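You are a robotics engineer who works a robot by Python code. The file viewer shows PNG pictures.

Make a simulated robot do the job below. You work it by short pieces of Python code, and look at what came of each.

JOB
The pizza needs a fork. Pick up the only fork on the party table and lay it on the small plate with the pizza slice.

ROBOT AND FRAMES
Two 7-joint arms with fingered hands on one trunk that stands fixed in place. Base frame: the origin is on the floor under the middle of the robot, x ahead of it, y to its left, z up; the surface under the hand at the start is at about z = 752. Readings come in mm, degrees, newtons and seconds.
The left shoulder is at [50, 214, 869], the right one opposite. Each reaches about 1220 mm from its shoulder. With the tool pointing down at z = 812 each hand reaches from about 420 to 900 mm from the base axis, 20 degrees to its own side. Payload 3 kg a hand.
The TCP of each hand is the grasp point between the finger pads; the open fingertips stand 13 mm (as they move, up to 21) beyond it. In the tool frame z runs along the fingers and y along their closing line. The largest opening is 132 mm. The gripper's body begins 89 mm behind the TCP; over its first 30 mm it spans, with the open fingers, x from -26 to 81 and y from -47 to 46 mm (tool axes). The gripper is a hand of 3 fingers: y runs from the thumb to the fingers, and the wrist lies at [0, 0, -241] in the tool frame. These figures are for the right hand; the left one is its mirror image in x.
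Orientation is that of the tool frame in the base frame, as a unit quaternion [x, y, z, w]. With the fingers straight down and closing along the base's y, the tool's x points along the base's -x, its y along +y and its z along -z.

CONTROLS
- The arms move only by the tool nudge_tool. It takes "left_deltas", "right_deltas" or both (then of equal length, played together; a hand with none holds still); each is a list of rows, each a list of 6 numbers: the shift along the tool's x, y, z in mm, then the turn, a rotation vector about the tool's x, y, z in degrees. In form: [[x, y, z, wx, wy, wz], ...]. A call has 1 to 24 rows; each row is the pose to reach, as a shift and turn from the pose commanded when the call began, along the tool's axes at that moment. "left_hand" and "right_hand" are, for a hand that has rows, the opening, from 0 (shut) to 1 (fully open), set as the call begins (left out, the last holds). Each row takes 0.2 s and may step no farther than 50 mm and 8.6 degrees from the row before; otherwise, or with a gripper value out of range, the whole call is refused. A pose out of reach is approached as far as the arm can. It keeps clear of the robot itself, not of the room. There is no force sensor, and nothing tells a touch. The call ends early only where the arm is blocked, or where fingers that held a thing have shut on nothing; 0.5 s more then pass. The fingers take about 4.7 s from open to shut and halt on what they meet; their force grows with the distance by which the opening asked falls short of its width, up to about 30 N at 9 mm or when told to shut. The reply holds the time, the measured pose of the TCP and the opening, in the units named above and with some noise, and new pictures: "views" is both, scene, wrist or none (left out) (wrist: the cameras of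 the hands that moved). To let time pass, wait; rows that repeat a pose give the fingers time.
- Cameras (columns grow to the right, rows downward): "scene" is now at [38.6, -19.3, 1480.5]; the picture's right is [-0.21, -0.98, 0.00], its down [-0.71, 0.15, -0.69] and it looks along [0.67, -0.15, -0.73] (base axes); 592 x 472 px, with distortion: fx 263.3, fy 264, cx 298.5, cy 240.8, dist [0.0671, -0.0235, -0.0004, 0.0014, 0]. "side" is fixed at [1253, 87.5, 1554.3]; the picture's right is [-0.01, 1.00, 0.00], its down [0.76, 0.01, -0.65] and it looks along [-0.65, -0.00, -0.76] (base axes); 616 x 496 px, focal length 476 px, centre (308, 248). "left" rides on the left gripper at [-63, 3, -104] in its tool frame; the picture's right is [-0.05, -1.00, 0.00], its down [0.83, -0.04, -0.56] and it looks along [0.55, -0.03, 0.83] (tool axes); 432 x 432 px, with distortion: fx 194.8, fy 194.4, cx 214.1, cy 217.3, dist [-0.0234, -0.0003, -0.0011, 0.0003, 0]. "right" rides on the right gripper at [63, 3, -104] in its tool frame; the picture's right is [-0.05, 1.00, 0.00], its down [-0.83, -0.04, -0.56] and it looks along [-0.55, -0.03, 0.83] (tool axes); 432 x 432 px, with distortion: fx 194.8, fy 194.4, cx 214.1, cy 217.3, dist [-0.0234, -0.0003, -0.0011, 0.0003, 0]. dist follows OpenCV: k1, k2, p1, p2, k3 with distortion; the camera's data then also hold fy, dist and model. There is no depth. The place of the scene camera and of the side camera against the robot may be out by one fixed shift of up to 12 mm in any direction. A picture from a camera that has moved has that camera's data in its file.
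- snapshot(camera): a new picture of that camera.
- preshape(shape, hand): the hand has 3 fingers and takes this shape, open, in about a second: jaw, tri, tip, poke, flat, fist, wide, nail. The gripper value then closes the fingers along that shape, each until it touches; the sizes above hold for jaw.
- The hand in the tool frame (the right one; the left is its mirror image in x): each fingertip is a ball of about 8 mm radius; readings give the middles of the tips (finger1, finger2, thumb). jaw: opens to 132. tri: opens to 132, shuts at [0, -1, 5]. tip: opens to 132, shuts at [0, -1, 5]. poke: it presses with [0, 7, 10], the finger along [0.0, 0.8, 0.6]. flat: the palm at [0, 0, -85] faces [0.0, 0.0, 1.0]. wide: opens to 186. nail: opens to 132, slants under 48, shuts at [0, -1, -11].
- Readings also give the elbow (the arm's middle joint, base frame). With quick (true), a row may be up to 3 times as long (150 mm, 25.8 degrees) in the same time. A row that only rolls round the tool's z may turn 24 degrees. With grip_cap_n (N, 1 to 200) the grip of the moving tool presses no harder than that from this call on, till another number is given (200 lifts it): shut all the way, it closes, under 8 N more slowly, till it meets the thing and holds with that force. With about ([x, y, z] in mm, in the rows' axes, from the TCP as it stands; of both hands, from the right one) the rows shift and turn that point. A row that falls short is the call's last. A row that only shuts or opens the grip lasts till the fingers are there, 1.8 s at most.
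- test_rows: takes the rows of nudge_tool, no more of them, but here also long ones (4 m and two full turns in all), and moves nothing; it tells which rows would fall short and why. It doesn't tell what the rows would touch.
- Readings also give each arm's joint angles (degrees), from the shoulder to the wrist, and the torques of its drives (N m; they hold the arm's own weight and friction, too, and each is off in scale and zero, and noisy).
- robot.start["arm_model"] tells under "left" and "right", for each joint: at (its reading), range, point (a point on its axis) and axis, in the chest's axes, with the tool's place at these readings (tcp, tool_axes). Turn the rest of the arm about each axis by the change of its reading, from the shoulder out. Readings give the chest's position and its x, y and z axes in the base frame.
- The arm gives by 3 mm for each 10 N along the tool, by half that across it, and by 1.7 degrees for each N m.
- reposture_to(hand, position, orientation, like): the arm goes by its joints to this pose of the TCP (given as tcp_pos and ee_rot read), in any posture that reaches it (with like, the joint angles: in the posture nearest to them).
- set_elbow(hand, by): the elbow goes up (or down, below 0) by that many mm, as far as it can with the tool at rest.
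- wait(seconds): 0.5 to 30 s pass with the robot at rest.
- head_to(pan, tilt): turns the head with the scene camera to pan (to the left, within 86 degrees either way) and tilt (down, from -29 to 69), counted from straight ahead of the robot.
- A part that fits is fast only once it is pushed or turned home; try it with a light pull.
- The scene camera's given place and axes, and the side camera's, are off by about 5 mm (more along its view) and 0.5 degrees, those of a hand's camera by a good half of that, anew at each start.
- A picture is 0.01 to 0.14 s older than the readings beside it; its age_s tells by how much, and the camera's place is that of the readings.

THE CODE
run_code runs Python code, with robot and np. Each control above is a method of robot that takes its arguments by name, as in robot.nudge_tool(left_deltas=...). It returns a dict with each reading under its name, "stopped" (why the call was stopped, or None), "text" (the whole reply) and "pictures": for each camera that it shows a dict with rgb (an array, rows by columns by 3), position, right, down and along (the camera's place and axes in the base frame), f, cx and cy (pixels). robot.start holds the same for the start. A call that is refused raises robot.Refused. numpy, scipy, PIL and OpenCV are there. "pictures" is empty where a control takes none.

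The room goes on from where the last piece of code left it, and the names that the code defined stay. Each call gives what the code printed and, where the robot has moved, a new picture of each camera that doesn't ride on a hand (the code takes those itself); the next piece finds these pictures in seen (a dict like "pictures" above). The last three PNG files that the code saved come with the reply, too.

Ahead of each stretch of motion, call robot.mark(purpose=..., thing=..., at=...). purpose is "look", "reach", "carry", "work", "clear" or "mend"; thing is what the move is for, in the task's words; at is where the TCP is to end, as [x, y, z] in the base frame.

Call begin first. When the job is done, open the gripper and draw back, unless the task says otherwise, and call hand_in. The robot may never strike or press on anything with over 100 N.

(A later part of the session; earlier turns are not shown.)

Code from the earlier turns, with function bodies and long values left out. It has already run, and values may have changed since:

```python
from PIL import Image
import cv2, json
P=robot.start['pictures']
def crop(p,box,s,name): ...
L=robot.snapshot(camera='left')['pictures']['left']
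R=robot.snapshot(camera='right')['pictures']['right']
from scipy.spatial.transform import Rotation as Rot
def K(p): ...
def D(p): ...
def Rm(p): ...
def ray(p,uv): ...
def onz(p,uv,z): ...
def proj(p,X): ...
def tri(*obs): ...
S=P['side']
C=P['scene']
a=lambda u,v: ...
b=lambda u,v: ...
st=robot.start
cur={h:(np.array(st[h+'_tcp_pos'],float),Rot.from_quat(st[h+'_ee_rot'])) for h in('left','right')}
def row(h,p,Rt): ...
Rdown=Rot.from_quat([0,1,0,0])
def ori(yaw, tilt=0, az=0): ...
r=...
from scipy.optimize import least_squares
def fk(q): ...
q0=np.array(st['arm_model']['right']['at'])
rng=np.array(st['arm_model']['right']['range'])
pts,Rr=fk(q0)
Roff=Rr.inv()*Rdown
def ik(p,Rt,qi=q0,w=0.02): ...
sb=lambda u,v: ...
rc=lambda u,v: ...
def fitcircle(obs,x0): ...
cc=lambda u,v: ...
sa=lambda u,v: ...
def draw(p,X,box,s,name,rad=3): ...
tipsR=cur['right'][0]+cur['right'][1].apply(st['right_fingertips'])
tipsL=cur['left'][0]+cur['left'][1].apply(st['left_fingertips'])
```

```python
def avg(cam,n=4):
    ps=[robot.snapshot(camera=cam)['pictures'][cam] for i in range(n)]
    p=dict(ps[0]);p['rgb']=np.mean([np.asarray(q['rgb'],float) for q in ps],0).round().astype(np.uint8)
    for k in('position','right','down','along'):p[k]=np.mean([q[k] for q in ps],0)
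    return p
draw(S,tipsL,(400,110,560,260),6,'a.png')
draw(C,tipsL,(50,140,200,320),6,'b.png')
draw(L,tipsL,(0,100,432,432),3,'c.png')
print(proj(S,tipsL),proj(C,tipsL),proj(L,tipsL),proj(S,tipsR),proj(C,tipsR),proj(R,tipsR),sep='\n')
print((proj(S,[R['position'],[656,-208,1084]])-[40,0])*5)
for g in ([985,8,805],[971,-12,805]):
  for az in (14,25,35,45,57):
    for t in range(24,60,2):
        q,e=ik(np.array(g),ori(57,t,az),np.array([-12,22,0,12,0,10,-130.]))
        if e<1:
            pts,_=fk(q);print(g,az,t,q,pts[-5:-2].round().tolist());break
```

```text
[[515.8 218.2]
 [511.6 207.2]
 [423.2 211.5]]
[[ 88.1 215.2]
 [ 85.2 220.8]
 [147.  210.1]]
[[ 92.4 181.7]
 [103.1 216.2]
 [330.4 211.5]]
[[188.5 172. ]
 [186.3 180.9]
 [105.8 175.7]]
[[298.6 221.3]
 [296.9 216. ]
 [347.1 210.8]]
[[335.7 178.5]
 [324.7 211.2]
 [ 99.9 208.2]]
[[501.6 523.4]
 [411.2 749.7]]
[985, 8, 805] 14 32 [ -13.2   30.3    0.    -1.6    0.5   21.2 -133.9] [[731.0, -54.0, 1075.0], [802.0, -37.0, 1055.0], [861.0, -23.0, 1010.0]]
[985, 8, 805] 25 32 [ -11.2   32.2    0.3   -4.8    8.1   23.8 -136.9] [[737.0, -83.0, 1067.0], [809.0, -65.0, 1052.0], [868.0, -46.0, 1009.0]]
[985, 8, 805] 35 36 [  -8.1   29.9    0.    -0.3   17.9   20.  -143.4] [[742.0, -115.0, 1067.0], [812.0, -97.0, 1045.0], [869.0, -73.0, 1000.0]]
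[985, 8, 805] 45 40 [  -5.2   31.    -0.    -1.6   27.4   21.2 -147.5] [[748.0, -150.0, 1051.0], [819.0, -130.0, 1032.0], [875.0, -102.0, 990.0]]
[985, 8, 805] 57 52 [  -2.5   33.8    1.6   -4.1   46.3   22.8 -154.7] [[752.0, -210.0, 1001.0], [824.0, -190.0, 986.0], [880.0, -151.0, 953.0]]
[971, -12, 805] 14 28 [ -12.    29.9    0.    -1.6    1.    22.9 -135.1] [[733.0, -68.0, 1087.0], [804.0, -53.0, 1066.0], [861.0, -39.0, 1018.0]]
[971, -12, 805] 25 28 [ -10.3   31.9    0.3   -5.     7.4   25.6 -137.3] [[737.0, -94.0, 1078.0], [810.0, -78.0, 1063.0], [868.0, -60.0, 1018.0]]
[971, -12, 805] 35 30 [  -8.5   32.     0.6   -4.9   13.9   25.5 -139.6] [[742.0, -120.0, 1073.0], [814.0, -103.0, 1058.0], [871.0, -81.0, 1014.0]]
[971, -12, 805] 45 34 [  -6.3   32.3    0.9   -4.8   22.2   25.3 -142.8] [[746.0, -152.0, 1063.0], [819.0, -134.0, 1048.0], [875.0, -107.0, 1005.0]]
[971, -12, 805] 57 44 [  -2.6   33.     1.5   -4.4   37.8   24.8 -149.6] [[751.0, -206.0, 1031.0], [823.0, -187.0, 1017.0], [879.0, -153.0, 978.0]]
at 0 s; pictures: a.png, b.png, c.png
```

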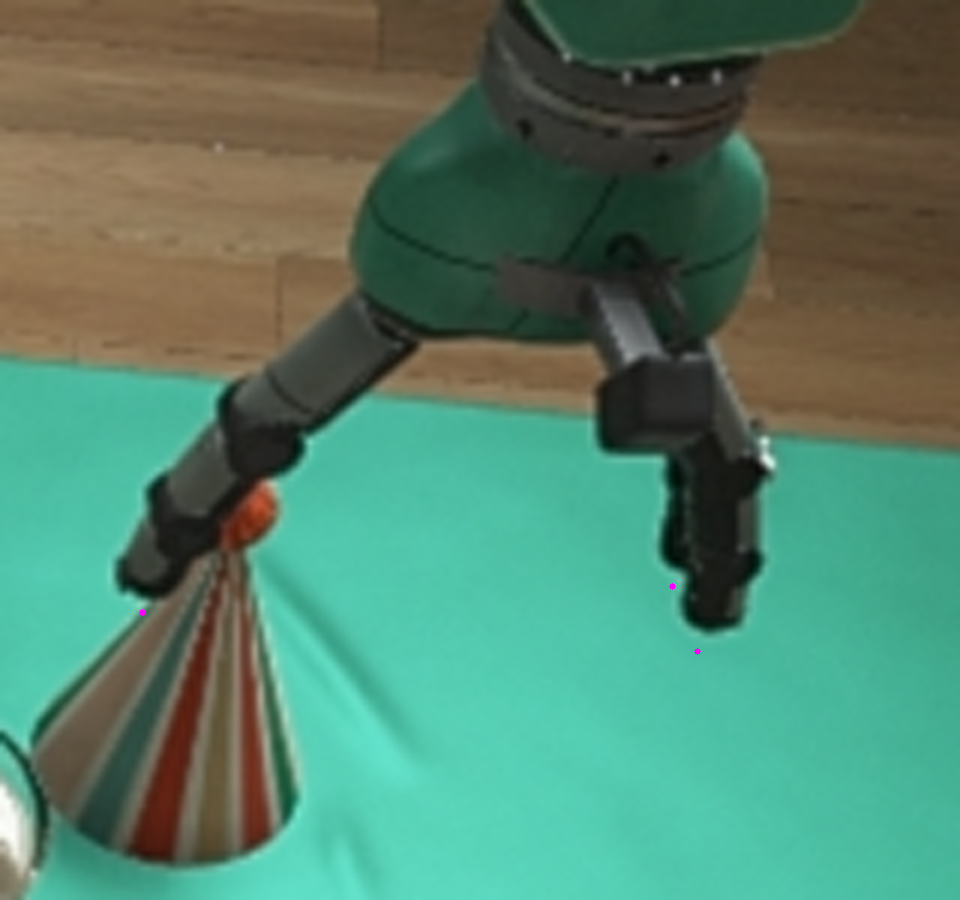

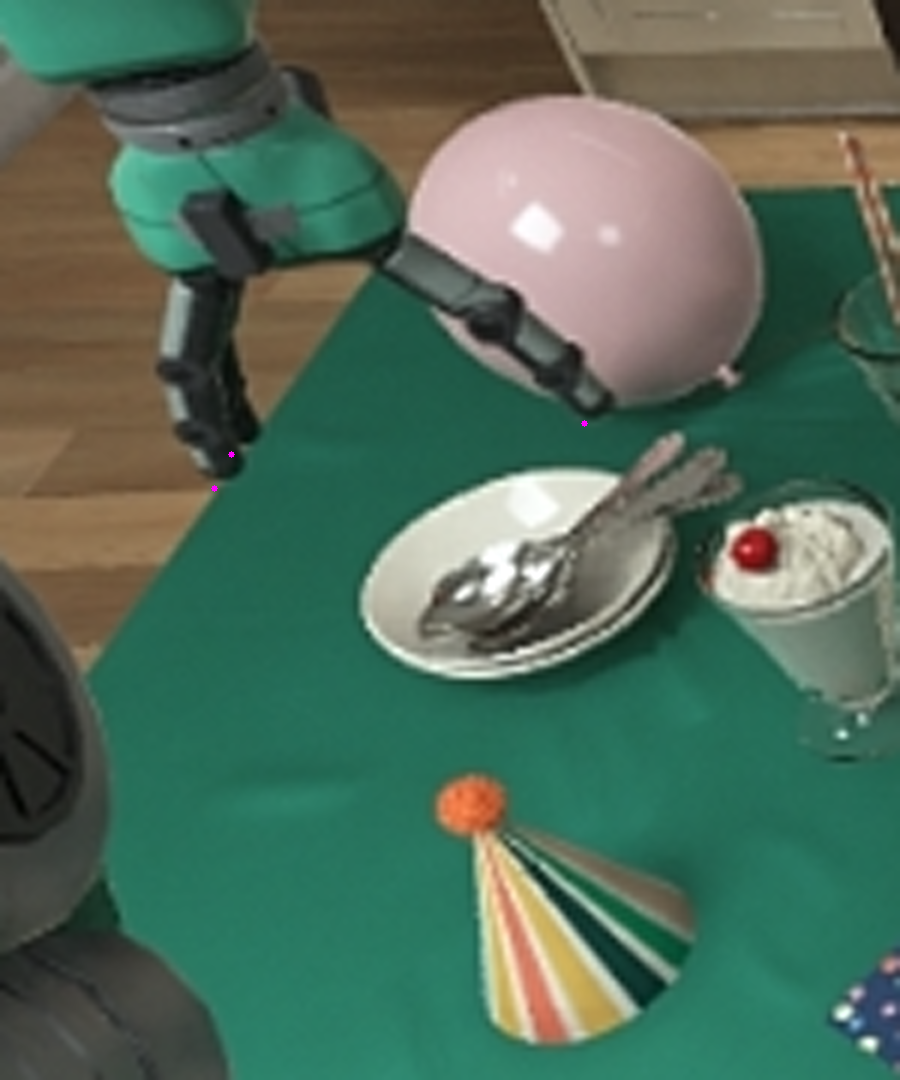

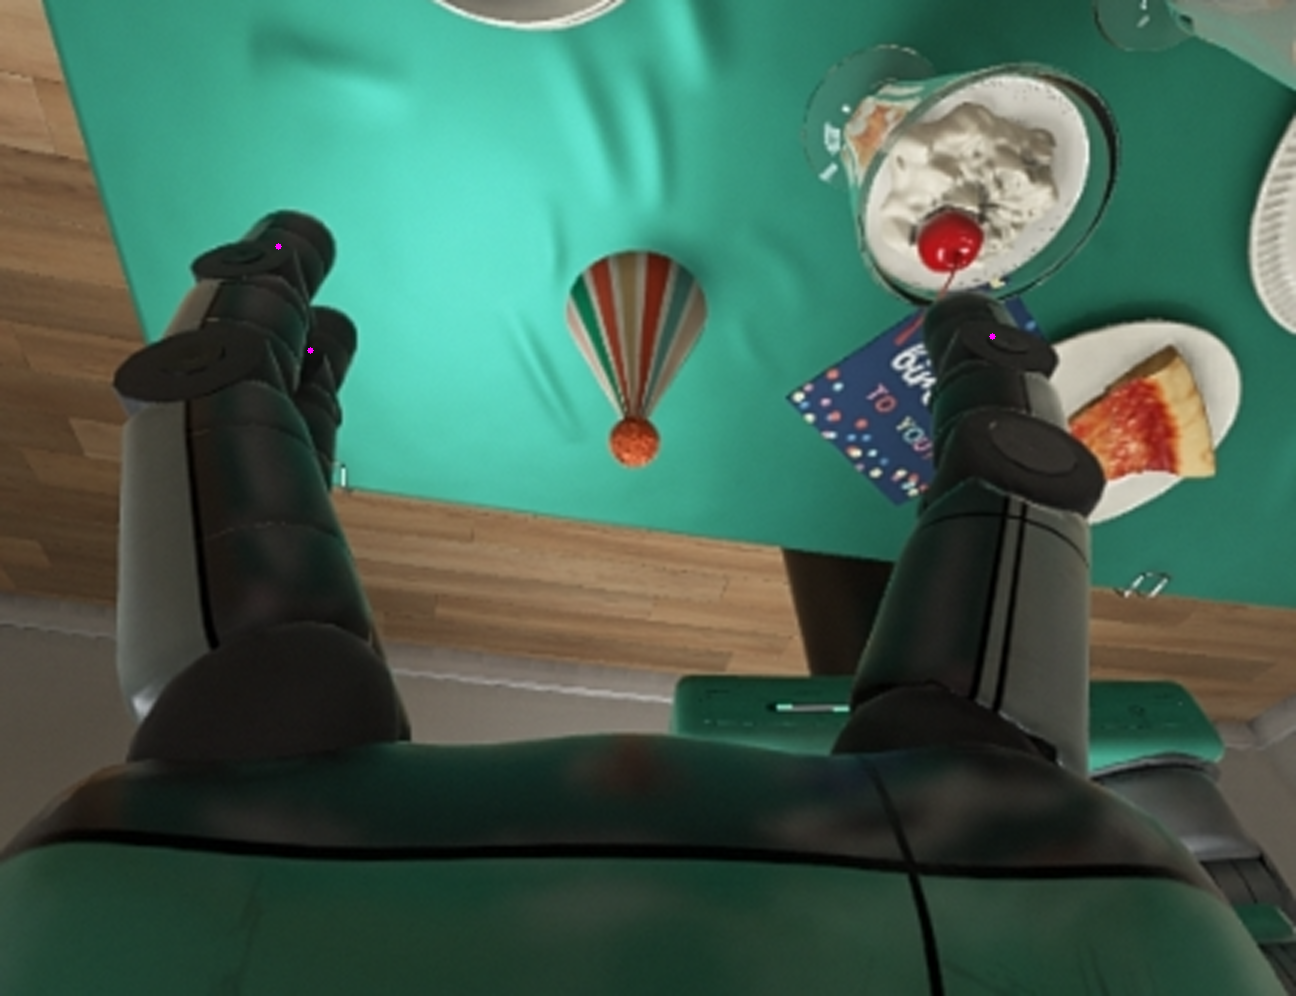

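```python
def px(box,s): return lambda u,v:(box[0]+u/s-.5,box[1]+v/s-.5)
s1=px((40,0),5);s2=px((400,110),6);c1=px((270,0),5);c2=px((50,140),6);h3=px((0,100),3)
def adj(p,x):
    q=dict(p);Rr=Rot.from_rotvec(np.radians(x[3:6]));q['position']=np.array(p['position'])+x[:3]
    for k in('right','down','along'):q[k]=Rr.apply(p[k])
    return q
known=[(tipsR[0],[('S',s1(748,828)),('C',c1(143,1062)),('R',h3(1008,236))]),(tipsR[1],[('S',s1(735,871)),('R',h3(975,333))]),(tipsR[2],[('S',s1(326,848)),('C',c1(390,1033)),('R',h3(301,322))]),
(tipsL[0],[('S',s2(713,604)),('L',h3(290,250))]),(tipsL[1],[('S',s2(688,543)),('C',c2(222,461)),('L',h3(322,340))]),(tipsL[2],[('S',s2(150,571)),('C',c2(594,399)),('L',h3(970,328))])]
known[0][1].pop(1);known[0][1].append(('C',c1(146,1084)))
free=[([497,230,753],753,[('S',sa(1028,391)),('C',b(88,799)),('L',h3(786,397))]),
([377,100,753],753,[('S',sa(707,184)),('C',b(306,942)),('L',h3(895,506))]),
([611,108,753],753,[('S',sa(731,640)),('C',b(281,601)),('R',h3(1231,112))]),
([680,230,905],None,[('S',sa(1141,507)),('C',c2(754,549)),('L',h3(950,241))]),
([563,345,880],None,[('S',s2(243,512)),('C',c2(471,805)),('L',h3(635,442))]),
([556,-38,778],None,[('S',sa(328,496)),('C',b(503,614)),('R',rc(1538,208)),('L',h3(1172,346))]),
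([455,-124,780],None,[('S',sa(118,270)),('C',b(675,718)),('L',h3(1214,476))]),
([780,68,905],None,[('S',(300,278)),('C',b(290,268))]),
([711,-162,965],None,[('S',sb(362,190)),('R',h3(804,587))]),
([1034,85,800],None,[('S',a(742,792)),('C',cc(130,265))]),
([935,-67,800],None,[('S',a(275,462)),('C',cc(603,368))]),
([959,135,965],None,[('S',a(938,303)),('C',b(168,62))]),
([881,80,960],None,[('S',a(735,65)),('C',b(250,122))])]
cams={'S':S,'C':C,'L':L,'R':R}
def unpack(x): return {k:adj(cams[k],x[6*i:6*i+6]+(np.r_[x[24:27],0,0,0] if k in 'SC' else 0)) for i,k in enumerate('SCLR')}
def f(x):
    cs=unpack(x);r=[]
    for X,obs in known:
        for k,uv in obs:r+=list((proj(cs[k],X)[0]-uv)/(1 if k in 'SC' else 5))
    for i,(X0,z,obs) in enumerate(free):
        X=x[27+3*i:30+3*i]
        for k,uv in obs:r+=list((proj(cs[k],X)[0]-uv)/.6)
        if z:r.append((X[2]-z)/2)
    r+=list(x[:12]/np.tile([4,4,4,.4,.4,.4],2))+list(x[12:24]/np.tile([2,2,2,.25,.25,.25],2))+list(x[24:27]/7)
    return np.array(r)
s=least_squares(f,np.r_[np.zeros(27),np.ravel([q[0] for q in free])]);xb=s.x
print(xb[:24].reshape(4,6),xb[24:27]);print(xb[27:].reshape(-1,3));print(s.fun)
cs=unpack(xb);S2,C2=cs['S'],cs['C']
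xS=xb[:6]+np.r_[xb[24:27],0,0,0];xC=xb[6:12]+np.r_[xb[24:27],0,0,0]
print('fork plate',fitcircle([(S2,a(*u)) for u in[(152,680),(530,296),(850,630),(250,910),(760,865),(270,400),(760,410)]]+[(C2,cc(*u)) for u in[(670,300),(380,520),(580,440),(55,350),(580,170)]],[985,10,820,103]))
print('pizza plate',fitcircle([(S2,sa(*u)) for u in[(115,355),(400,135),(682,320),(380,545),(600,478),(200,485),(240,180)]]+[(C2,b(*u)) for u in[(313,750),(500,589),(668,740),(485,903),(370,632),(610,855)]],[478,-15,775,103]))
# fork centre line: match along epipolar lines
sl=np.array([a(275,462),a(375,535),a(445,572),a(520,622),a(620,690),a(742,792)])
dense=np.vstack([np.linspace(sl[i],sl[i+1],30) for i in range(5)])
for u in [(135,266),(200,277),(280,290),(350,300),(410,313),(440,328),(470,345),(500,360),(550,366),(600,368)]:
    res=[tri((S2,d),(C2,cc(*u))) for d in dense];X,e=min(res,key=lambda t:t[1][0]);print(u,X,e)
Sa=avg('side');Ca=avg('scene')
draw(Sa,None,(200,375,330,475),9,'a.png');draw(Ca,None,(220,175,275,210),20,'b.png')
```

```text
[[ 3.6 -1.3 -3.1 -0.1 -0.4  0. ]
 [-4.5  2.   1.2  0.2  0.4 -0.2]
 [ 0.7 -0.8  4.1 -0.3  0.2  0.2]
 [ 0.8  0.  -0.1 -0.  -0.1 -0.1]] [-2.7  2.  -5.6]
[[ 490.9  226.   752.5]
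 [ 373.4  103.6  752. ]
 [ 613.8  109.9  752.4]
 [ 680.3  230.9  898.6]
 [ 557.2  345.   880.8]
 [ 559.7  -35.2  766.7]
 [ 451.  -125.8  779.2]
 [ 781.3   69.7  901.3]
 [ 720.9 -160.9  958.8]
 [1037.5   85.5  794.7]
 [ 936.7  -68.8  797.4]
 [ 960.8  137.   961.5]
 [ 882.    82.   954. ]]
[-1.1 -0.   0.2 -0.3  0.3  0.2 -0.7  0.3  0.2 -0.2  0.1 -0.2 -0.1 -0.1
 -0.1 -0.  -0.2  0.7 -0.6 -0.7 -0.3 -0.  -0.5  0.2 -0.7  0.1  0.2 -0.4
 -1.  -0.3  0.3 -0.   0.4  0.3  0.2 -0.1  0.3  0.4 -0.2  0.6  0.2 -0.2
  0.2  0.9  0.4 -0.5 -0.2 -0.1  0.2  0.4  0.2  0.3 -0.3  0.3  0.7 -0.3
  0.3  0.3  0.4 -1.1 -0.4  0.2 -0.4 -1.  -0.2  1.2  0.5  0.2  0.2 -0.4
  0.1  0.5  0.9 -0.1 -1.3 -0.  -0.  -0.1 -1.3 -0.1  0.  -0.3  0.1 -0.2
  0.   0.1 -0.   0.6 -0.   1.5 -0.3 -0.1 -0.  -0.3  0.1 -0.   0.  -0.
  0.   0.  -0.   0.1 -0.   0.9 -0.3 -0.8 -0.3 -0.9  0.1 -1.1  0.5  0.3
  0.4  0.9 -0.5  0.4 -0.4  2.  -1.3  0.6  0.9  0.4  0.  -0.1 -0.1 -0.5
 -0.2 -0.4  0.3 -0.8]
fork plate (array([986.2,   8.4, 796.1, 109.2]), np.float64(4.17900883480408))
pizza plate (array([473.4, -15.1, 769.1, 109.3]), np.float64(2.7437897429261255))
(135, 266) [1037.1   86.4  793.9] [1.4, 1.4]
(200, 277) [1021.8   64.6  796.4] [0.3, 0.3]
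(280, 290) [1003.2   37.4  799.7] [0.2, 0.2]
(350, 300) [988.3  13.1 802.3] [0.1, 0.1]
(410, 313) [976.   -6.7 802.4] [0.1, 0.1]
(440, 328) [969.9 -16.1 798.9] [0.1, 0.1]
(470, 345) [963.8 -25.6 794.6] [0.0, 0.0]
(500, 360) [957.5 -35.3 791.2] [0.2, 0.2]
(550, 366) [946.9 -51.9 793.8] [0.1, 0.1]
(600, 368) [936.8 -68.5 797.7] [0.0, 0.0]
at 0 s; pictures: a.png, b.png
```

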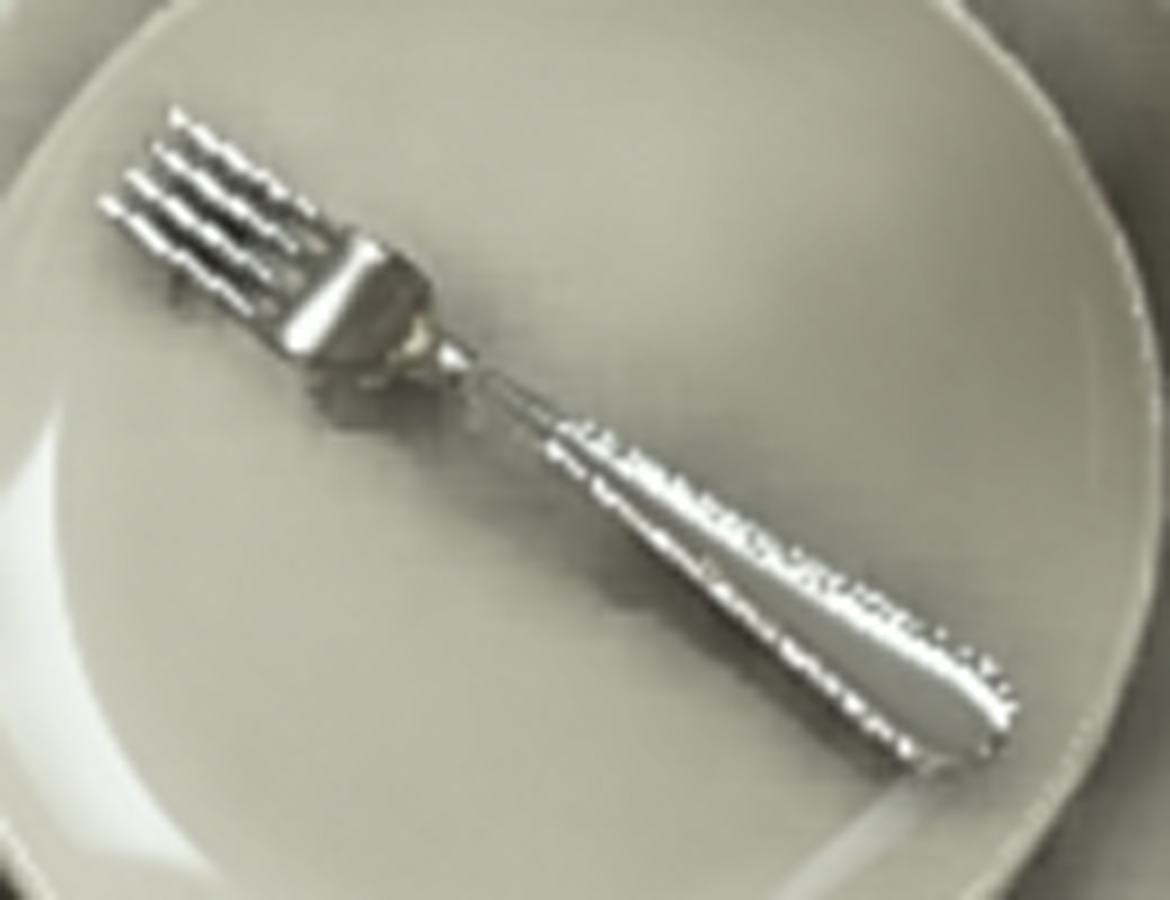

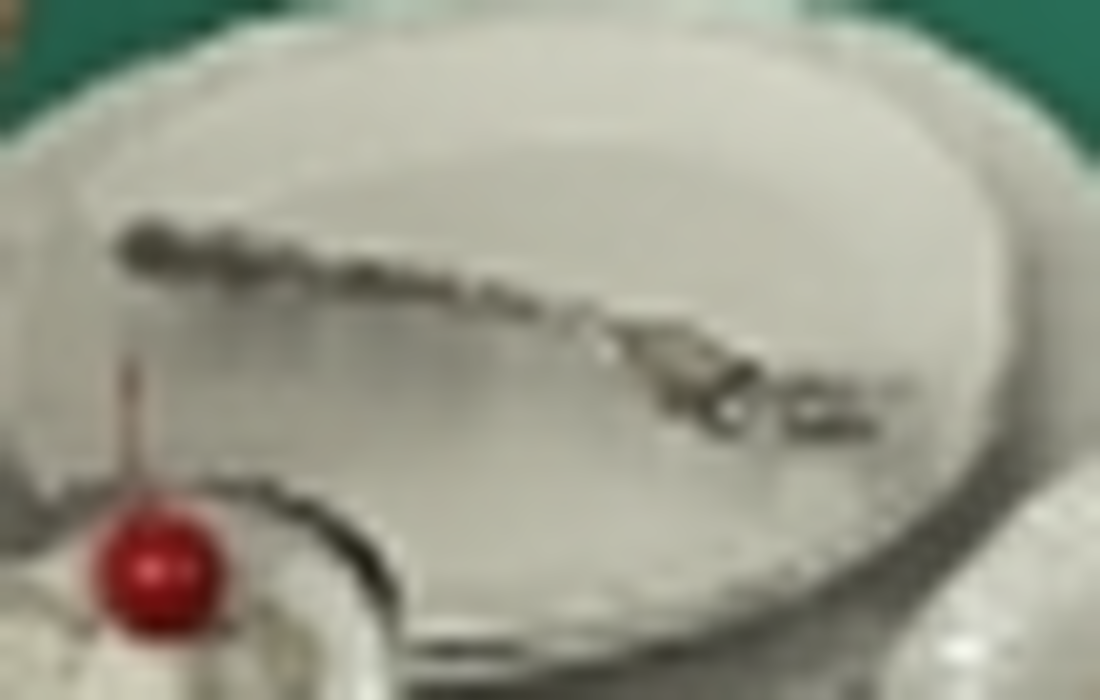

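```python
from scipy.spatial.transform import Slerp
cmd=[np.array([593.5,-212.3,979.5]),Rdown]
def rows_of(poses):
    p0,R0=cmd
    return [list(map(float,np.r_[R0.inv().apply(np.array(p,float)-p0),(R0.inv()*Rt).as_rotvec(degrees=True)])) for p,Rt in poses]
def gori(fd,t,az):
    t,az,fd=np.radians([t,az,fd]);z=np.array([np.sin(t)*np.cos(az),np.sin(t)*np.sin(az),-np.cos(t)]);u=np.array([np.cos(fd),np.sin(fd),0])
    x=u-(u@z)*z;x/=np.linalg.norm(x);return Rot.from_matrix(np.c_[x,np.cross(z,x),z])
def bez(cp,n,R0,R1,ramp=.2,rs=(0,1)):
    cp=np.array(cp,float);T=np.linspace(0,1,400)
    from math import comb
    m=len(cp)-1;B=sum(comb(m,i)*(T**i*(1-T)**(m-i))[:,None]*cp[i] for i in range(m+1))
    sl=np.r_[0,np.cumsum(np.linalg.norm(np.diff(B,axis=0),axis=1))];sl/=sl[-1]
    v=np.minimum(1,np.minimum(T,1-T)/ramp+.05);e=np.r_[0,np.cumsum(v[1:])];e/=e[-1]
    sp=Slerp([0,1],Rot.concatenate([R0,R1]));out=[]
    for k in range(1,n+1):
        s=np.interp(k/n,T,e);out.append((np.array([np.interp(s,sl,B[:,j]) for j in range(3)]),sp(float(np.clip((s-rs[0])/(rs[1]-rs[0]),0,1)))))
    return out
def steps(poses):
    ps=[tuple(cmd)]+poses
    return max(np.linalg.norm(ps[i+1][0]-ps[i][0]) for i in range(len(poses))),max(np.degrees((ps[i][1].inv()*ps[i+1][1]).magnitude()) for i in range(len(poses)))
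G=np.array([978,-3.5,799.])
for t,az in [(28,22),(29,25),(30,25),(31,25),(32,25),(32,30),(34,30)]:
    Rg=gori(57,t,az);zg=Rg.apply([0,0,1]);g=G-5*zg
    r=robot.test_rows(right_deltas=rows_of([(g-70*zg,Rg),(g,Rg)]));print(t,az,r['text'].split('\n')[0],Rg.as_matrix()[2]*12)
Rg=gori(57,31,25);zg=Rg.apply([0,0,1]);pre=G-70*zg
path=bez([cmd[0],[640,-150,1075],pre-190*zg,pre],22,cmd[1],Rg)
print(steps(path));print(robot.test_rows(right_deltas=rows_of(path))['text'])
obs={'ring':[716,-161,983],'straw':[882,82,954],'straw2':[914,89,957],'stem':[781,70,945],'cup':[730,-105,925]}
hand=np.array([[x,y,z] for x in(-28,0,28) for y,z in[(-84,5),(84,5),(0,13),(-40,13),(40,13),(-65,-40),(65,-40),(-46,-89),(46,-89)]]+[[81,0,-89],[-50,0,-89]])
for k,o in obs.items():print(k,min(np.linalg.norm(p+Rt.apply(hand)-o,axis=1).min() for p,Rt in path))
print(np.array([p for p,_ in path]))
Rp=gori(150,31,118)
print(robot.test_rows(right_deltas=rows_of([(pre,Rg),(np.array([520,20,900]),Rp),(np.array([520,20,778]),Rp)]))['text'])
print(ik(np.array([520,20,778]),Rp))
```

```text
28 22 right hand would fall short: row 2 (row 2: the arm can't take that pose from this posture; short by 13.0 mm and 0.0 degrees; no clear posture reaches the last pose from here; it does with the tool turned by [12.0, -8.0, 4.0] degrees about the base axes) [  4.4   3.5 -10.6]
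29 25 right hand would fall short: row 2 (row 2: the arm can't take that pose from this posture; short by 6.0 mm and 0.0 degrees; no clear posture reaches the last pose from here; it does with the tool turned by [12.0, -8.0, 4.0] degrees about the base axes) [  4.7   3.4 -10.5]
30 25 every row is in reach [  4.9   3.5 -10.4]
31 25 every row is in reach [  5.    3.6 -10.3]
32 25 every row is in reach [  5.1   3.8 -10.2]
32 30 every row is in reach [  5.5   3.3 -10.2]
34 30 every row is in reach [ 5.7  3.5 -9.9]
(np.float64(26.435793963162016), np.float64(6.730996910255509))
every row is in reach
right fingertips at the last pose, as now bent (base frame): [[1011.0, -46.0, 883.0], [1002.0, -66.0, 873.0], [887.0, 21.0, 833.0]]
ring 14.609031498772822
straw 74.43834491918575
straw2 64.66189450692565
stem 90.97282692551484
cup 35.46038354077924
[[ 595.3 -210.   982.9]
 [ 600.1 -204.5  990.5]
 [ 609.2 -195.6 1000.9]
 [ 624.2 -183.2 1012.2]
 [ 644.4 -168.8 1021. ]
 [ 666.4 -154.9 1025.7]
 [ 689.2 -141.6 1026.9]
 [ 712.3 -128.9 1025.2]
 [ 735.5 -116.8 1021. ]
 [ 758.4 -105.3 1014.6]
 [ 780.9  -94.3 1006.3]
 [ 802.9  -83.8  996.1]
 [ 824.3  -73.8  984.3]
 [ 845.   -64.3  970.8]
 [ 864.8  -55.3  955.7]
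 [ 883.5  -46.8  939.1]
 [ 901.1  -38.9  921.1]
 [ 917.4  -31.5  901.7]
 [ 929.9  -25.8  884.4]
 [ 938.4  -22.   871.1]
 [ 943.4  -19.7  862.6]
 [ 945.3  -18.7  859. ]]
every row is in reach
right fingertips at the last pose, as now bent (base frame): [[544.0, 87.0, 802.0], [564.0, 79.0, 792.0], [483.0, -40.0, 752.0]]
(array([ -8.9,  14.6,   0. ,  25.3,  37.6,  17.6, -83.1]), np.float64(5.410367651806284e-13))
at 0 s; pictures: scene, side
```

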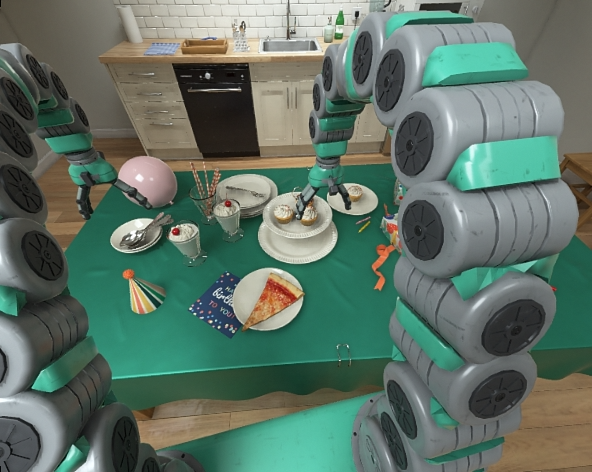

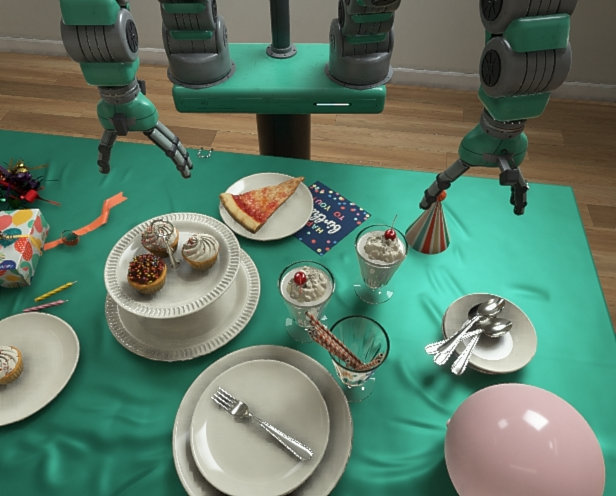

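```python
path=bez([cmd[0],[620,-130,1130],pre-220*zg,pre],22,cmd[1],Rg)
print(steps(path));t=robot.test_rows(right_deltas=rows_of(path))['text'];print(t)
cl={k:min(np.linalg.norm(p+Rt.apply(hand)-o,axis=1).min() for p,Rt in path) for k,o in obs.items()};print(cl)
def go(poses,**kw):
    r=robot.nudge_tool(right_deltas=rows_of(poses),**kw)
    if not r['stopped']: cmd[0],cmd[1]=np.array(poses[-1][0],float),poses[-1][1]
    print('stopped',r['stopped']);print('\n'.join(l for l in r['text'].split('\n') if not l.startswith(('left','chest','head'))))
    print('err',np.array(r['right_tcp_pos'])-cmd[0],(cmd[1].inv()*Rot.from_quat(r['right_ee_rot'])).as_rotvec(degrees=True))
    return r
def tips(r): return np.array(r['right_tcp_pos'])+Rot.from_quat(r['right_ee_rot']).apply(r['right_fingertips'])
assert t.startswith('every') and min(cl.values())>35
robot.mark(purpose='reach',thing='the fork',at=list(map(float,G-5*zg)))
r1=go(path,right_hand=0.19,views='wrist')
print(tips(r1))
W1=avg('right');S1=adj(avg('side'),xS);C1=adj(avg('scene'),xC)
F=np.array([[1037.1,86.4,793.9],[1003.2,37.4,799.7],[976,-6.7,802.4],[957.5,-35.3,791.2],[936.8,-68.5,797.7]])
draw(W1,np.vstack([F,tips(r1)]),(66,0,366,330),4,'a.png')
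draw(S1,np.vstack([F,tips(r1)]),(160,320,330,480),6,'b.png')
draw(C1,np.vstack([F,tips(r1)]),(205,130,305,220),10,'c.png')
```

```text
(np.float64(28.581860495050634), np.float64(6.730996910255509))
every row is in reach
right fingertips at the last pose, as now bent (base frame): [[1011.0, -46.0, 883.0], [1002.0, -66.0, 873.0], [887.0, 21.0, 833.0]]
{'ring': np.float64(20.19212924765687), 'straw': np.float64(74.66232807112544), 'straw2': np.float64(64.66189450692565), 'stem': np.float64(86.55975170491826), 'cup': np.float64(47.578685776448104)}
Traceback (most recent call last):
  File "code8", line 12, in <module>
    assert t.startswith('every') and min(cl.values())>35
           ^^^^^^^^^^^^^^^^^^^^^^^^^^^^^^^^^^^^^^^^^^^^^
AssertionError
at 0 s; pictures: scene, side
```

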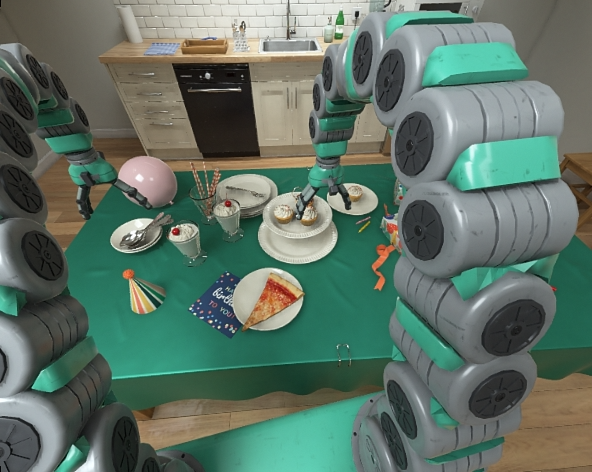

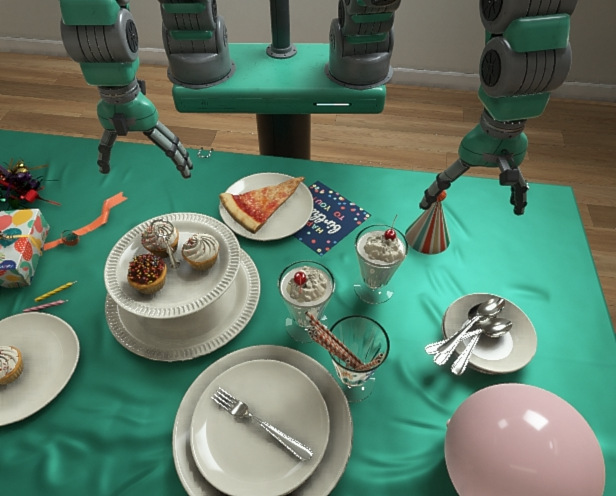

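```python
path=bez([cmd[0],[630,-110,1120],pre-220*zg+[15,25,0],pre],22,cmd[1],Rg)
print(steps(path));t=robot.test_rows(right_deltas=rows_of(path))['text'];print(t)
def handat(i):
    h=hand.astype(float).copy();w=max(46,84-2.4*i);h[:,1]=np.clip(h[:,1],-w,w);return h
cl={k:min(np.linalg.norm(p+Rt.apply(handat(i))-o,axis=1).min() for i,(p,Rt) in enumerate(path)) for k,o in obs.items()};print(cl)
assert t.startswith('every') and min(cl.values())>40
robot.mark(purpose='reach',thing='the fork',at=list(map(float,G-5*zg)))
r1=go(path,right_hand=0.19,views='wrist')
print(tips(r1))
W1=avg('right');S1=adj(avg('side'),xS);C1=adj(avg('scene'),xC)
F=np.array([[1037.1,86.4,793.9],[1003.2,37.4,799.7],[976,-6.7,802.4],[957.5,-35.3,791.2],[936.8,-68.5,797.7]])
draw(W1,np.vstack([F,tips(r1)]),(66,0,366,330),4,'a.png')
draw(S1,np.vstack([F,tips(r1)]),(160,320,330,480),6,'b.png')
draw(C1,np.vstack([F,tips(r1)]),(205,130,305,220),10,'c.png')
```

```text
(np.float64(28.59538677984547), np.float64(6.730996910255509))
every row is in reach
right fingertips at the last pose, as now bent (base frame): [[1011.0, -46.0, 883.0], [1002.0, -66.0, 873.0], [887.0, 21.0, 833.0]]
{'ring': np.float64(40.57161466501233), 'straw': np.float64(74.11164536969726), 'straw2': np.float64(64.66189450692565), 'stem': np.float64(93.35502409070091), 'cup': np.float64(75.47715468331974)}
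stopped None
clock: 4.9
right_tcp_pos: [945.3, -18.4, 859.8]
right_ee_rot: [0.83, 0.49, 0.265, 0.026]
right_finger_gap: 26.8
right_shape: jaw
right_fingertips: [[11.9, 20.8, 5.0], [-11.8, 21.1, 5.5], [0.5, -22.7, 4.4]]
right_joint angles: [-11.4, 24.2, 1.4, 5.9, 9.5, 18.2, 33.9]
right_joint torques: [1.07, -24.94, 1.24, -3.6, 0.45, -0.13, 0.08]
right_elbow: [572.3, -127.3, 1161.5]
right joints allow a turn about the tool's z of: [140.0, -220.0]
err [-0.   0.3  0.8] [ 0.  -0.1 -0. ]
[[968.8 -18.3 866.7]
 [960.3 -37.9 856.6]
 [929.4  -5.3 849.4]]
at 5 s; pictures: scene, side, a.png, b.png, c.png
```

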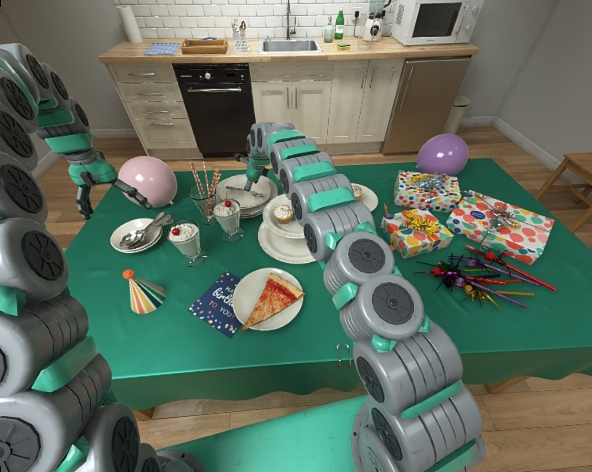

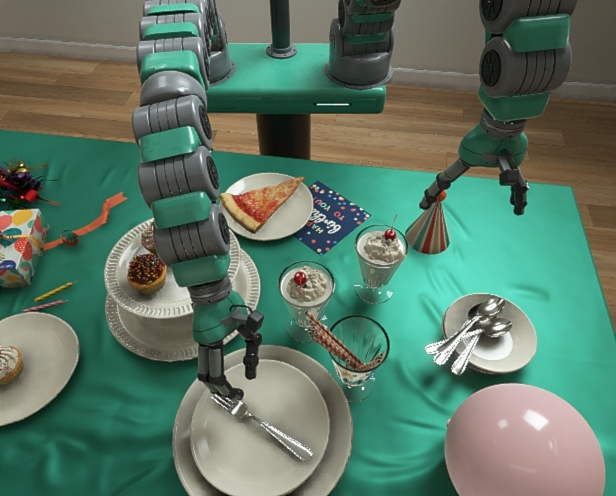

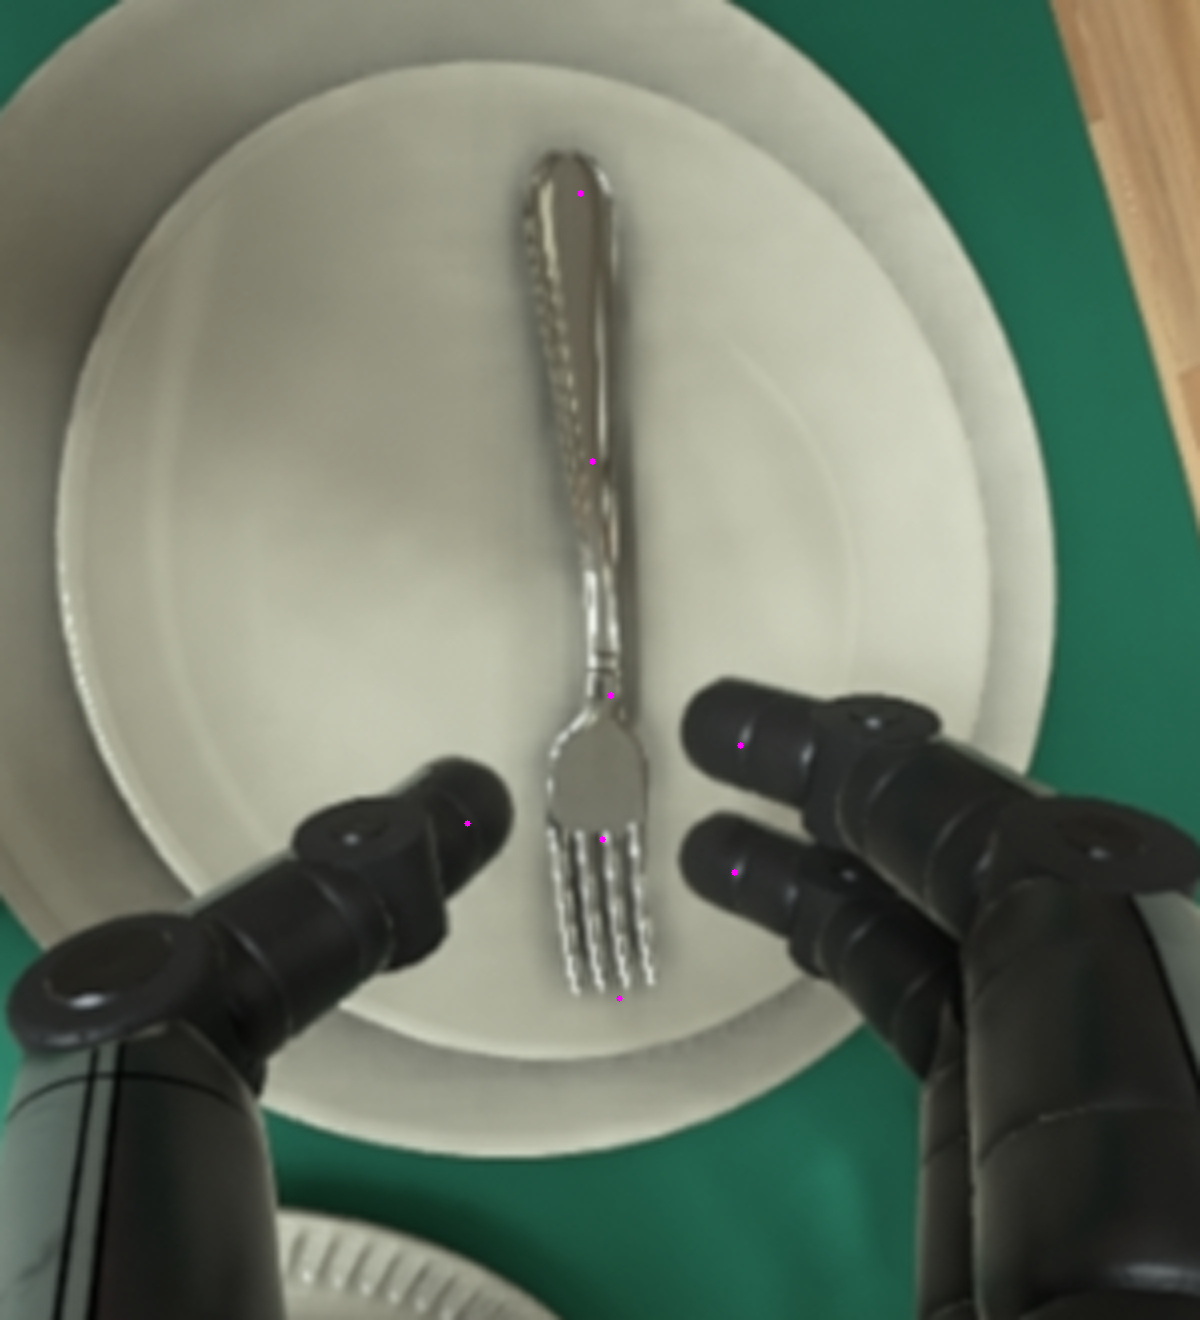

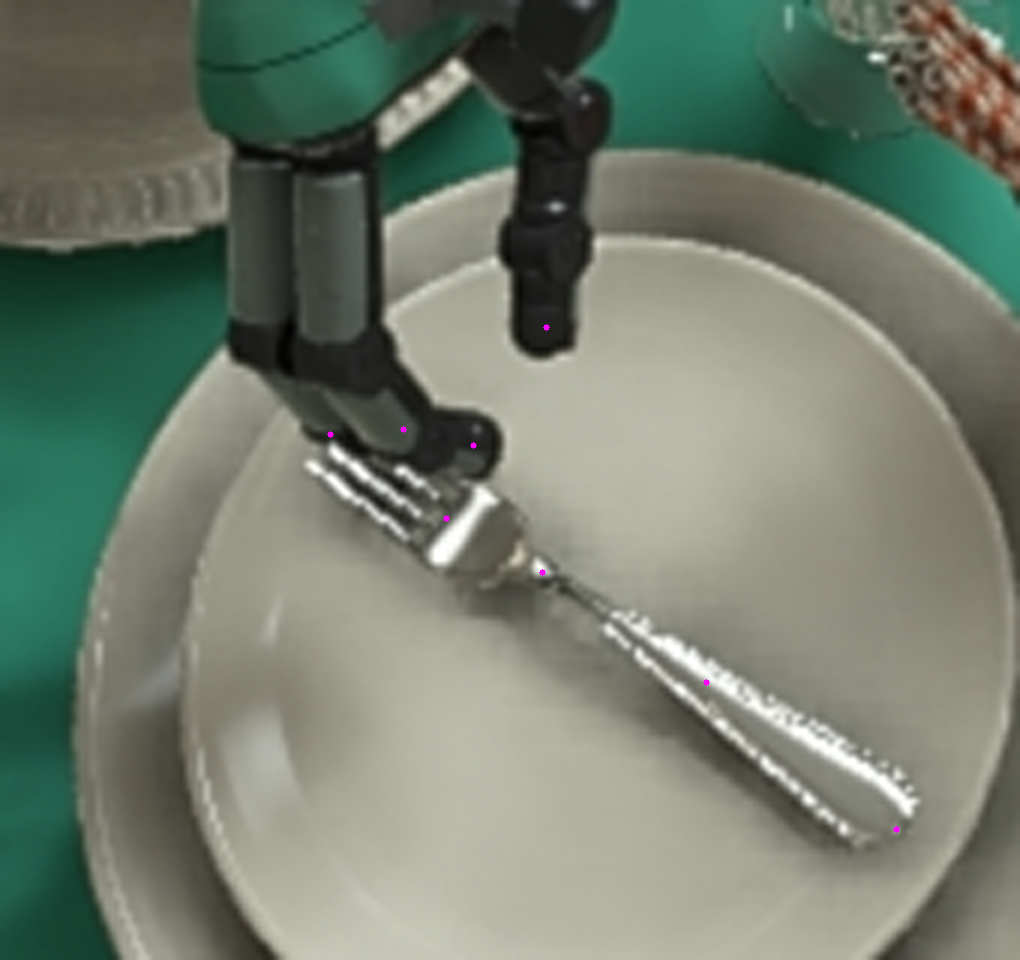

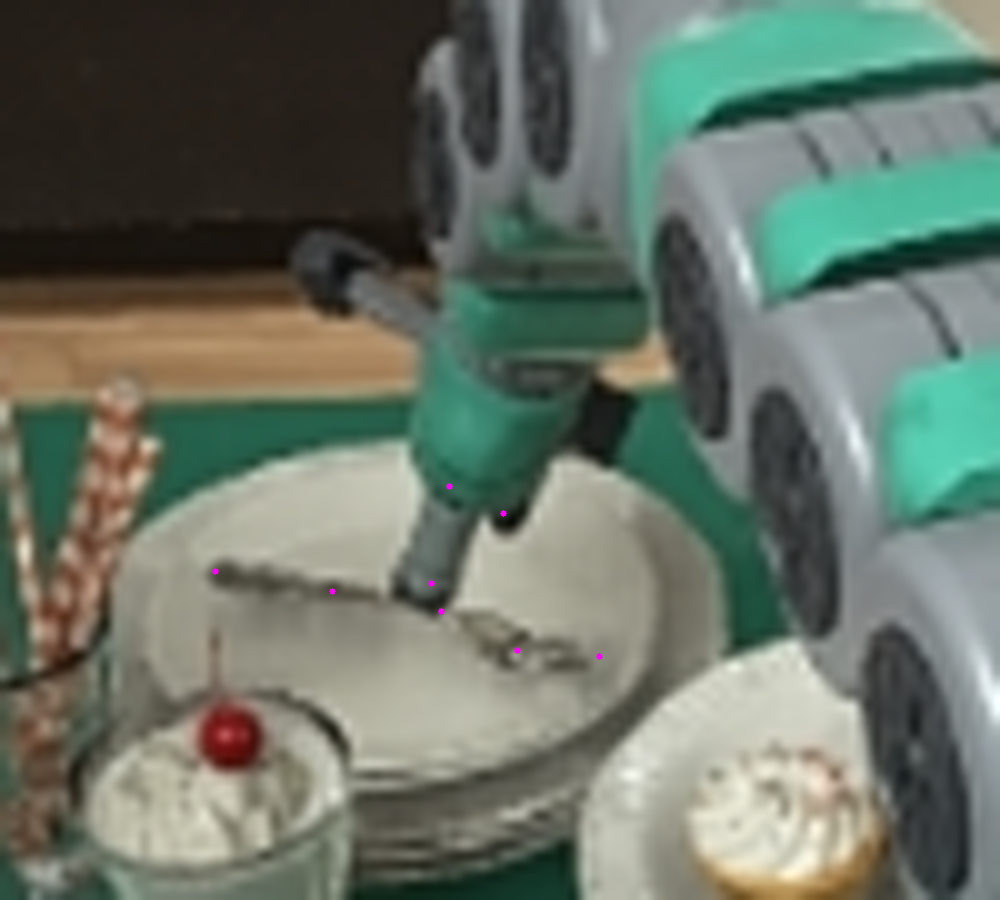

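```python
w4=px((66,0),4);s3=px((160,320),6);c3=px((205,130),10);s9=px((200,375),9);c20=px((220,175),20)
def adjw(p,x):
    M=Rm(p).T;return adj(p,np.r_[M@x[:3],M@x[3:]])
T1=cmd[0]+[0,0,.5]+cmd[1].apply([[12,21,5],[-12,21,5],[0,-22.5,4]])
known2=known+[(T1[0],[('W',w4(735,729)),('S',s3(470,445))]),(T1[1],[('W',w4(725,857)),('C',c3(506,514))]),(T1[2],[('W',w4(462,806)),('S',s3(542,327))])]
free2=[q for i,q in enumerate(free) if i not in(9,10)]+[
([1037,86,795],None,[('S',s9(985,762)),('C',c20(113,242)),('W',w4(566,151))]),
([937,-68,797],None,[('S',s9(135,156)),('C',c20(900,410)),('W',w4(614,993))]),
([927,-62,797],None,[('S',s9(172,110)),('W',w4(576,997))]),
([946,-74,797],None,[('S',s9(100,200)),('W',w4(652,987))]),
([958,-35,790],None,[('S',s9(312,280)),('W',w4(595,831))]),
([972,-12,800],None,[('S',s9(432,345)),('W',w4(601,703)),('C',c20(608,335))])]
rim=[('S',a(*u)) for u in[(152,680),(530,296),(850,630),(250,910),(760,865),(270,400),(760,410)]]+[('C',cc(*u)) for u in[(670,300),(380,520),(580,440),(55,350),(580,170)]]+[('W',w4(*u)) for u in[(490,61),(56,540),(990,600),(560,1059),(200,183),(800,212),(150,840),(400,1030)]]
def unpack2(x):
    sh=np.r_[x[24:27],0,0,0]
    return {'S':adj(S,x[:6]+sh),'C':adj(C,x[6:12]+sh),'L':adjw(L,x[12:18]),'R':adjw(R,x[18:24]),'W':adjw(W1,x[18:24])}
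def f2(x):
    cs=unpack2(x);r=[]
    for X,ob in known2:
        for k,uv in ob:r+=list((proj(cs[k],X)[0]-uv)/{'S':1,'C':1,'W':1.2}.get(k,5))
    for i,(X0,z,ob) in enumerate(free2):
        X=x[31+3*i:34+3*i]
        for k,uv in ob:r+=list((proj(cs[k],X)[0]-uv)/.6)
        if z:r.append((X[2]-z)/2)
    r+=[(np.linalg.norm(onz(cs[k],uv,x[29])[:2]-x[27:29])-x[30])/{'S':1.5,'C':4,'W':1.5}[k] for k,uv in rim]
    r+=list(x[:12]/np.tile([4,4,4,.4,.4,.4],2))+list(x[12:24]/np.tile([2,2,2,.25,.25,.25],2))+list(x[24:27]/7)
    return np.array(r)
s=least_squares(f2,np.r_[np.zeros(27),986,8,796,109,np.ravel([q[0] for q in free2])]);x2=s.x
sd=np.sqrt(np.diag(np.linalg.inv(s.jac.T@s.jac)))
print(x2[:24].reshape(4,6),x2[24:31]);print(x2[31:].reshape(-1,3)[-6:],sd[31:].reshape(-1,3)[-6:]);print(s.fun[-80:])
cs=unpack2(x2);xW=x2[18:24];xS=x2[:6]+np.r_[x2[24:27],0,0,0];xC=x2[6:12]+np.r_[x2[24:27],0,0,0]
A,B=x2[31:].reshape(-1,3)[[-5,-6]];u=(B-A);u[2]=0;print(np.linalg.norm(u),np.degrees(np.arctan2(u[1],u[0])));u/=np.linalg.norm(u);nn=np.array([-u[1],u[0],0])
def onplane(p,uv):
    o,d=ray(p,uv);X=o+d*((A-o)@nn)/(d@nn);return np.r_[(X-A)@u,X]
for q in[(140,246),(230,262),(370,281),(450,293),(520,306),(575,320),(625,338),(680,368),(730,397),(800,408),(880,408)]:print('C',onplane(cs['C'],c20(*q)))
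for q in[(570,200),(577,330),(589,460),(600,560),(602,620),(602,660),(600,700),(597,760),(596,830),(605,920)]:print('W',onplane(cs['W'],w4(*q)),onz(cs['W'],w4(*q),802))
draw(W1,None,(180,110,250,220),10,'a.png')
```

```text
[[ 2.1  0.1 -2.3 -0.2 -0.5  0.1]
 [-3.1  0.7  0.4  0.2  0.3 -0.1]
 [ 0.9  1.8 -4.1 -0.1  0.5 -0. ]
 [ 1.5  2.3  2.6 -0.   0.   0.1]] [ -3.1   2.3  -5.8 986.4   9.1 797.4 108.6]
[[1037.9   89.5  795.2]
 [ 936.4  -68.3  799.2]
 [ 928.4  -62.5  800.3]
 [ 944.7  -73.6  798.7]
 [ 956.7  -35.   792.2]
 [ 972.6  -10.2  802.9]] [[0.8 0.7 1.4]
 [0.6 0.9 2. ]
 [0.7 1.1 2.6]
 [0.6 1.1 2.3]
 [0.6 0.8 2.3]
 [0.6 0.6 1.8]]
[-0.   0.1 -0.   2.6 -1.1  0.7 -0.1  1.3  0.7 -0.4 -0.5  0.3  0.3  0.1
 -0.4 -0.4 -0.2 -0.1 -0.3 -0.4 -0.3 -0.1 -0.3 -0.6 -0.1 -0.2 -0.3  0.1
  0.1 -0.   0.1 -0.2 -0.3 -0.6  1.   0.8 -0.4  0.2  0.1 -1.1 -0.4  1.3
 -0.3 -0.1  1.1  1.4 -0.6  1.5  0.  -0.1 -2.3 -0.1 -0.5  0.5  0.  -0.6
 -0.4 -1.1  0.3 -0.8  0.2  0.1  0.4  0.7 -0.2  0.4  0.9 -2.  -0.5  1.8
 -0.2  0.7  1.1  1.3 -0.2  0.1  0.4 -0.4  0.3 -0.8]
187.61195937839298 57.23879329972501
C [ 182.9 1035.4   85.6  795.1]
C [ 160.4 1023.2   66.7  796.7]
C [ 125.6 1004.4   37.4  800.6]
C [106.1 993.8  20.9 802.5]
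C [ 89.2 984.7   6.7 803.5]
C [ 76.2 977.6  -4.2 803.3]
C [ 64.7 971.4 -13.9 801.6]
C [ 52.4 964.7 -24.2 797.1]
C [ 41.3 958.7 -33.6 792.5]
C [ 24.7 949.8 -47.5 794.1]
C [  5.5 939.4 -63.6 799.1]
W [ 178.6 1033.    81.9  794.2] [1028.2   78.7  802. ]
W [ 151.2 1018.2   58.9  794.8] [1014.4   56.8  802. ]
W [ 121.9 1002.3   34.2  799.3] [1001.1   33.8  802. ]
W [ 99.2 990.1  15.2 804. ] [990.9  15.3 802. ]
W [ 86.6 983.2   4.5 803.5] [983.8   4.5 802. ]
W [ 78.1 978.6  -2.6 802. ] [978.7  -2.6 802. ]
W [ 69.5 974.   -9.8 799. ] [973.1  -9.6 802. ]
W [ 55.8 966.6 -21.3 794.2] [964.7 -20.1 802. ]
W [ 38.8 957.4 -35.6 790.4] [955.1 -33.  802. ]
W [ 16.9 945.6 -54.  794.4] [944.6 -51.5 802. ]
at 5 s; pictures: a.png
```

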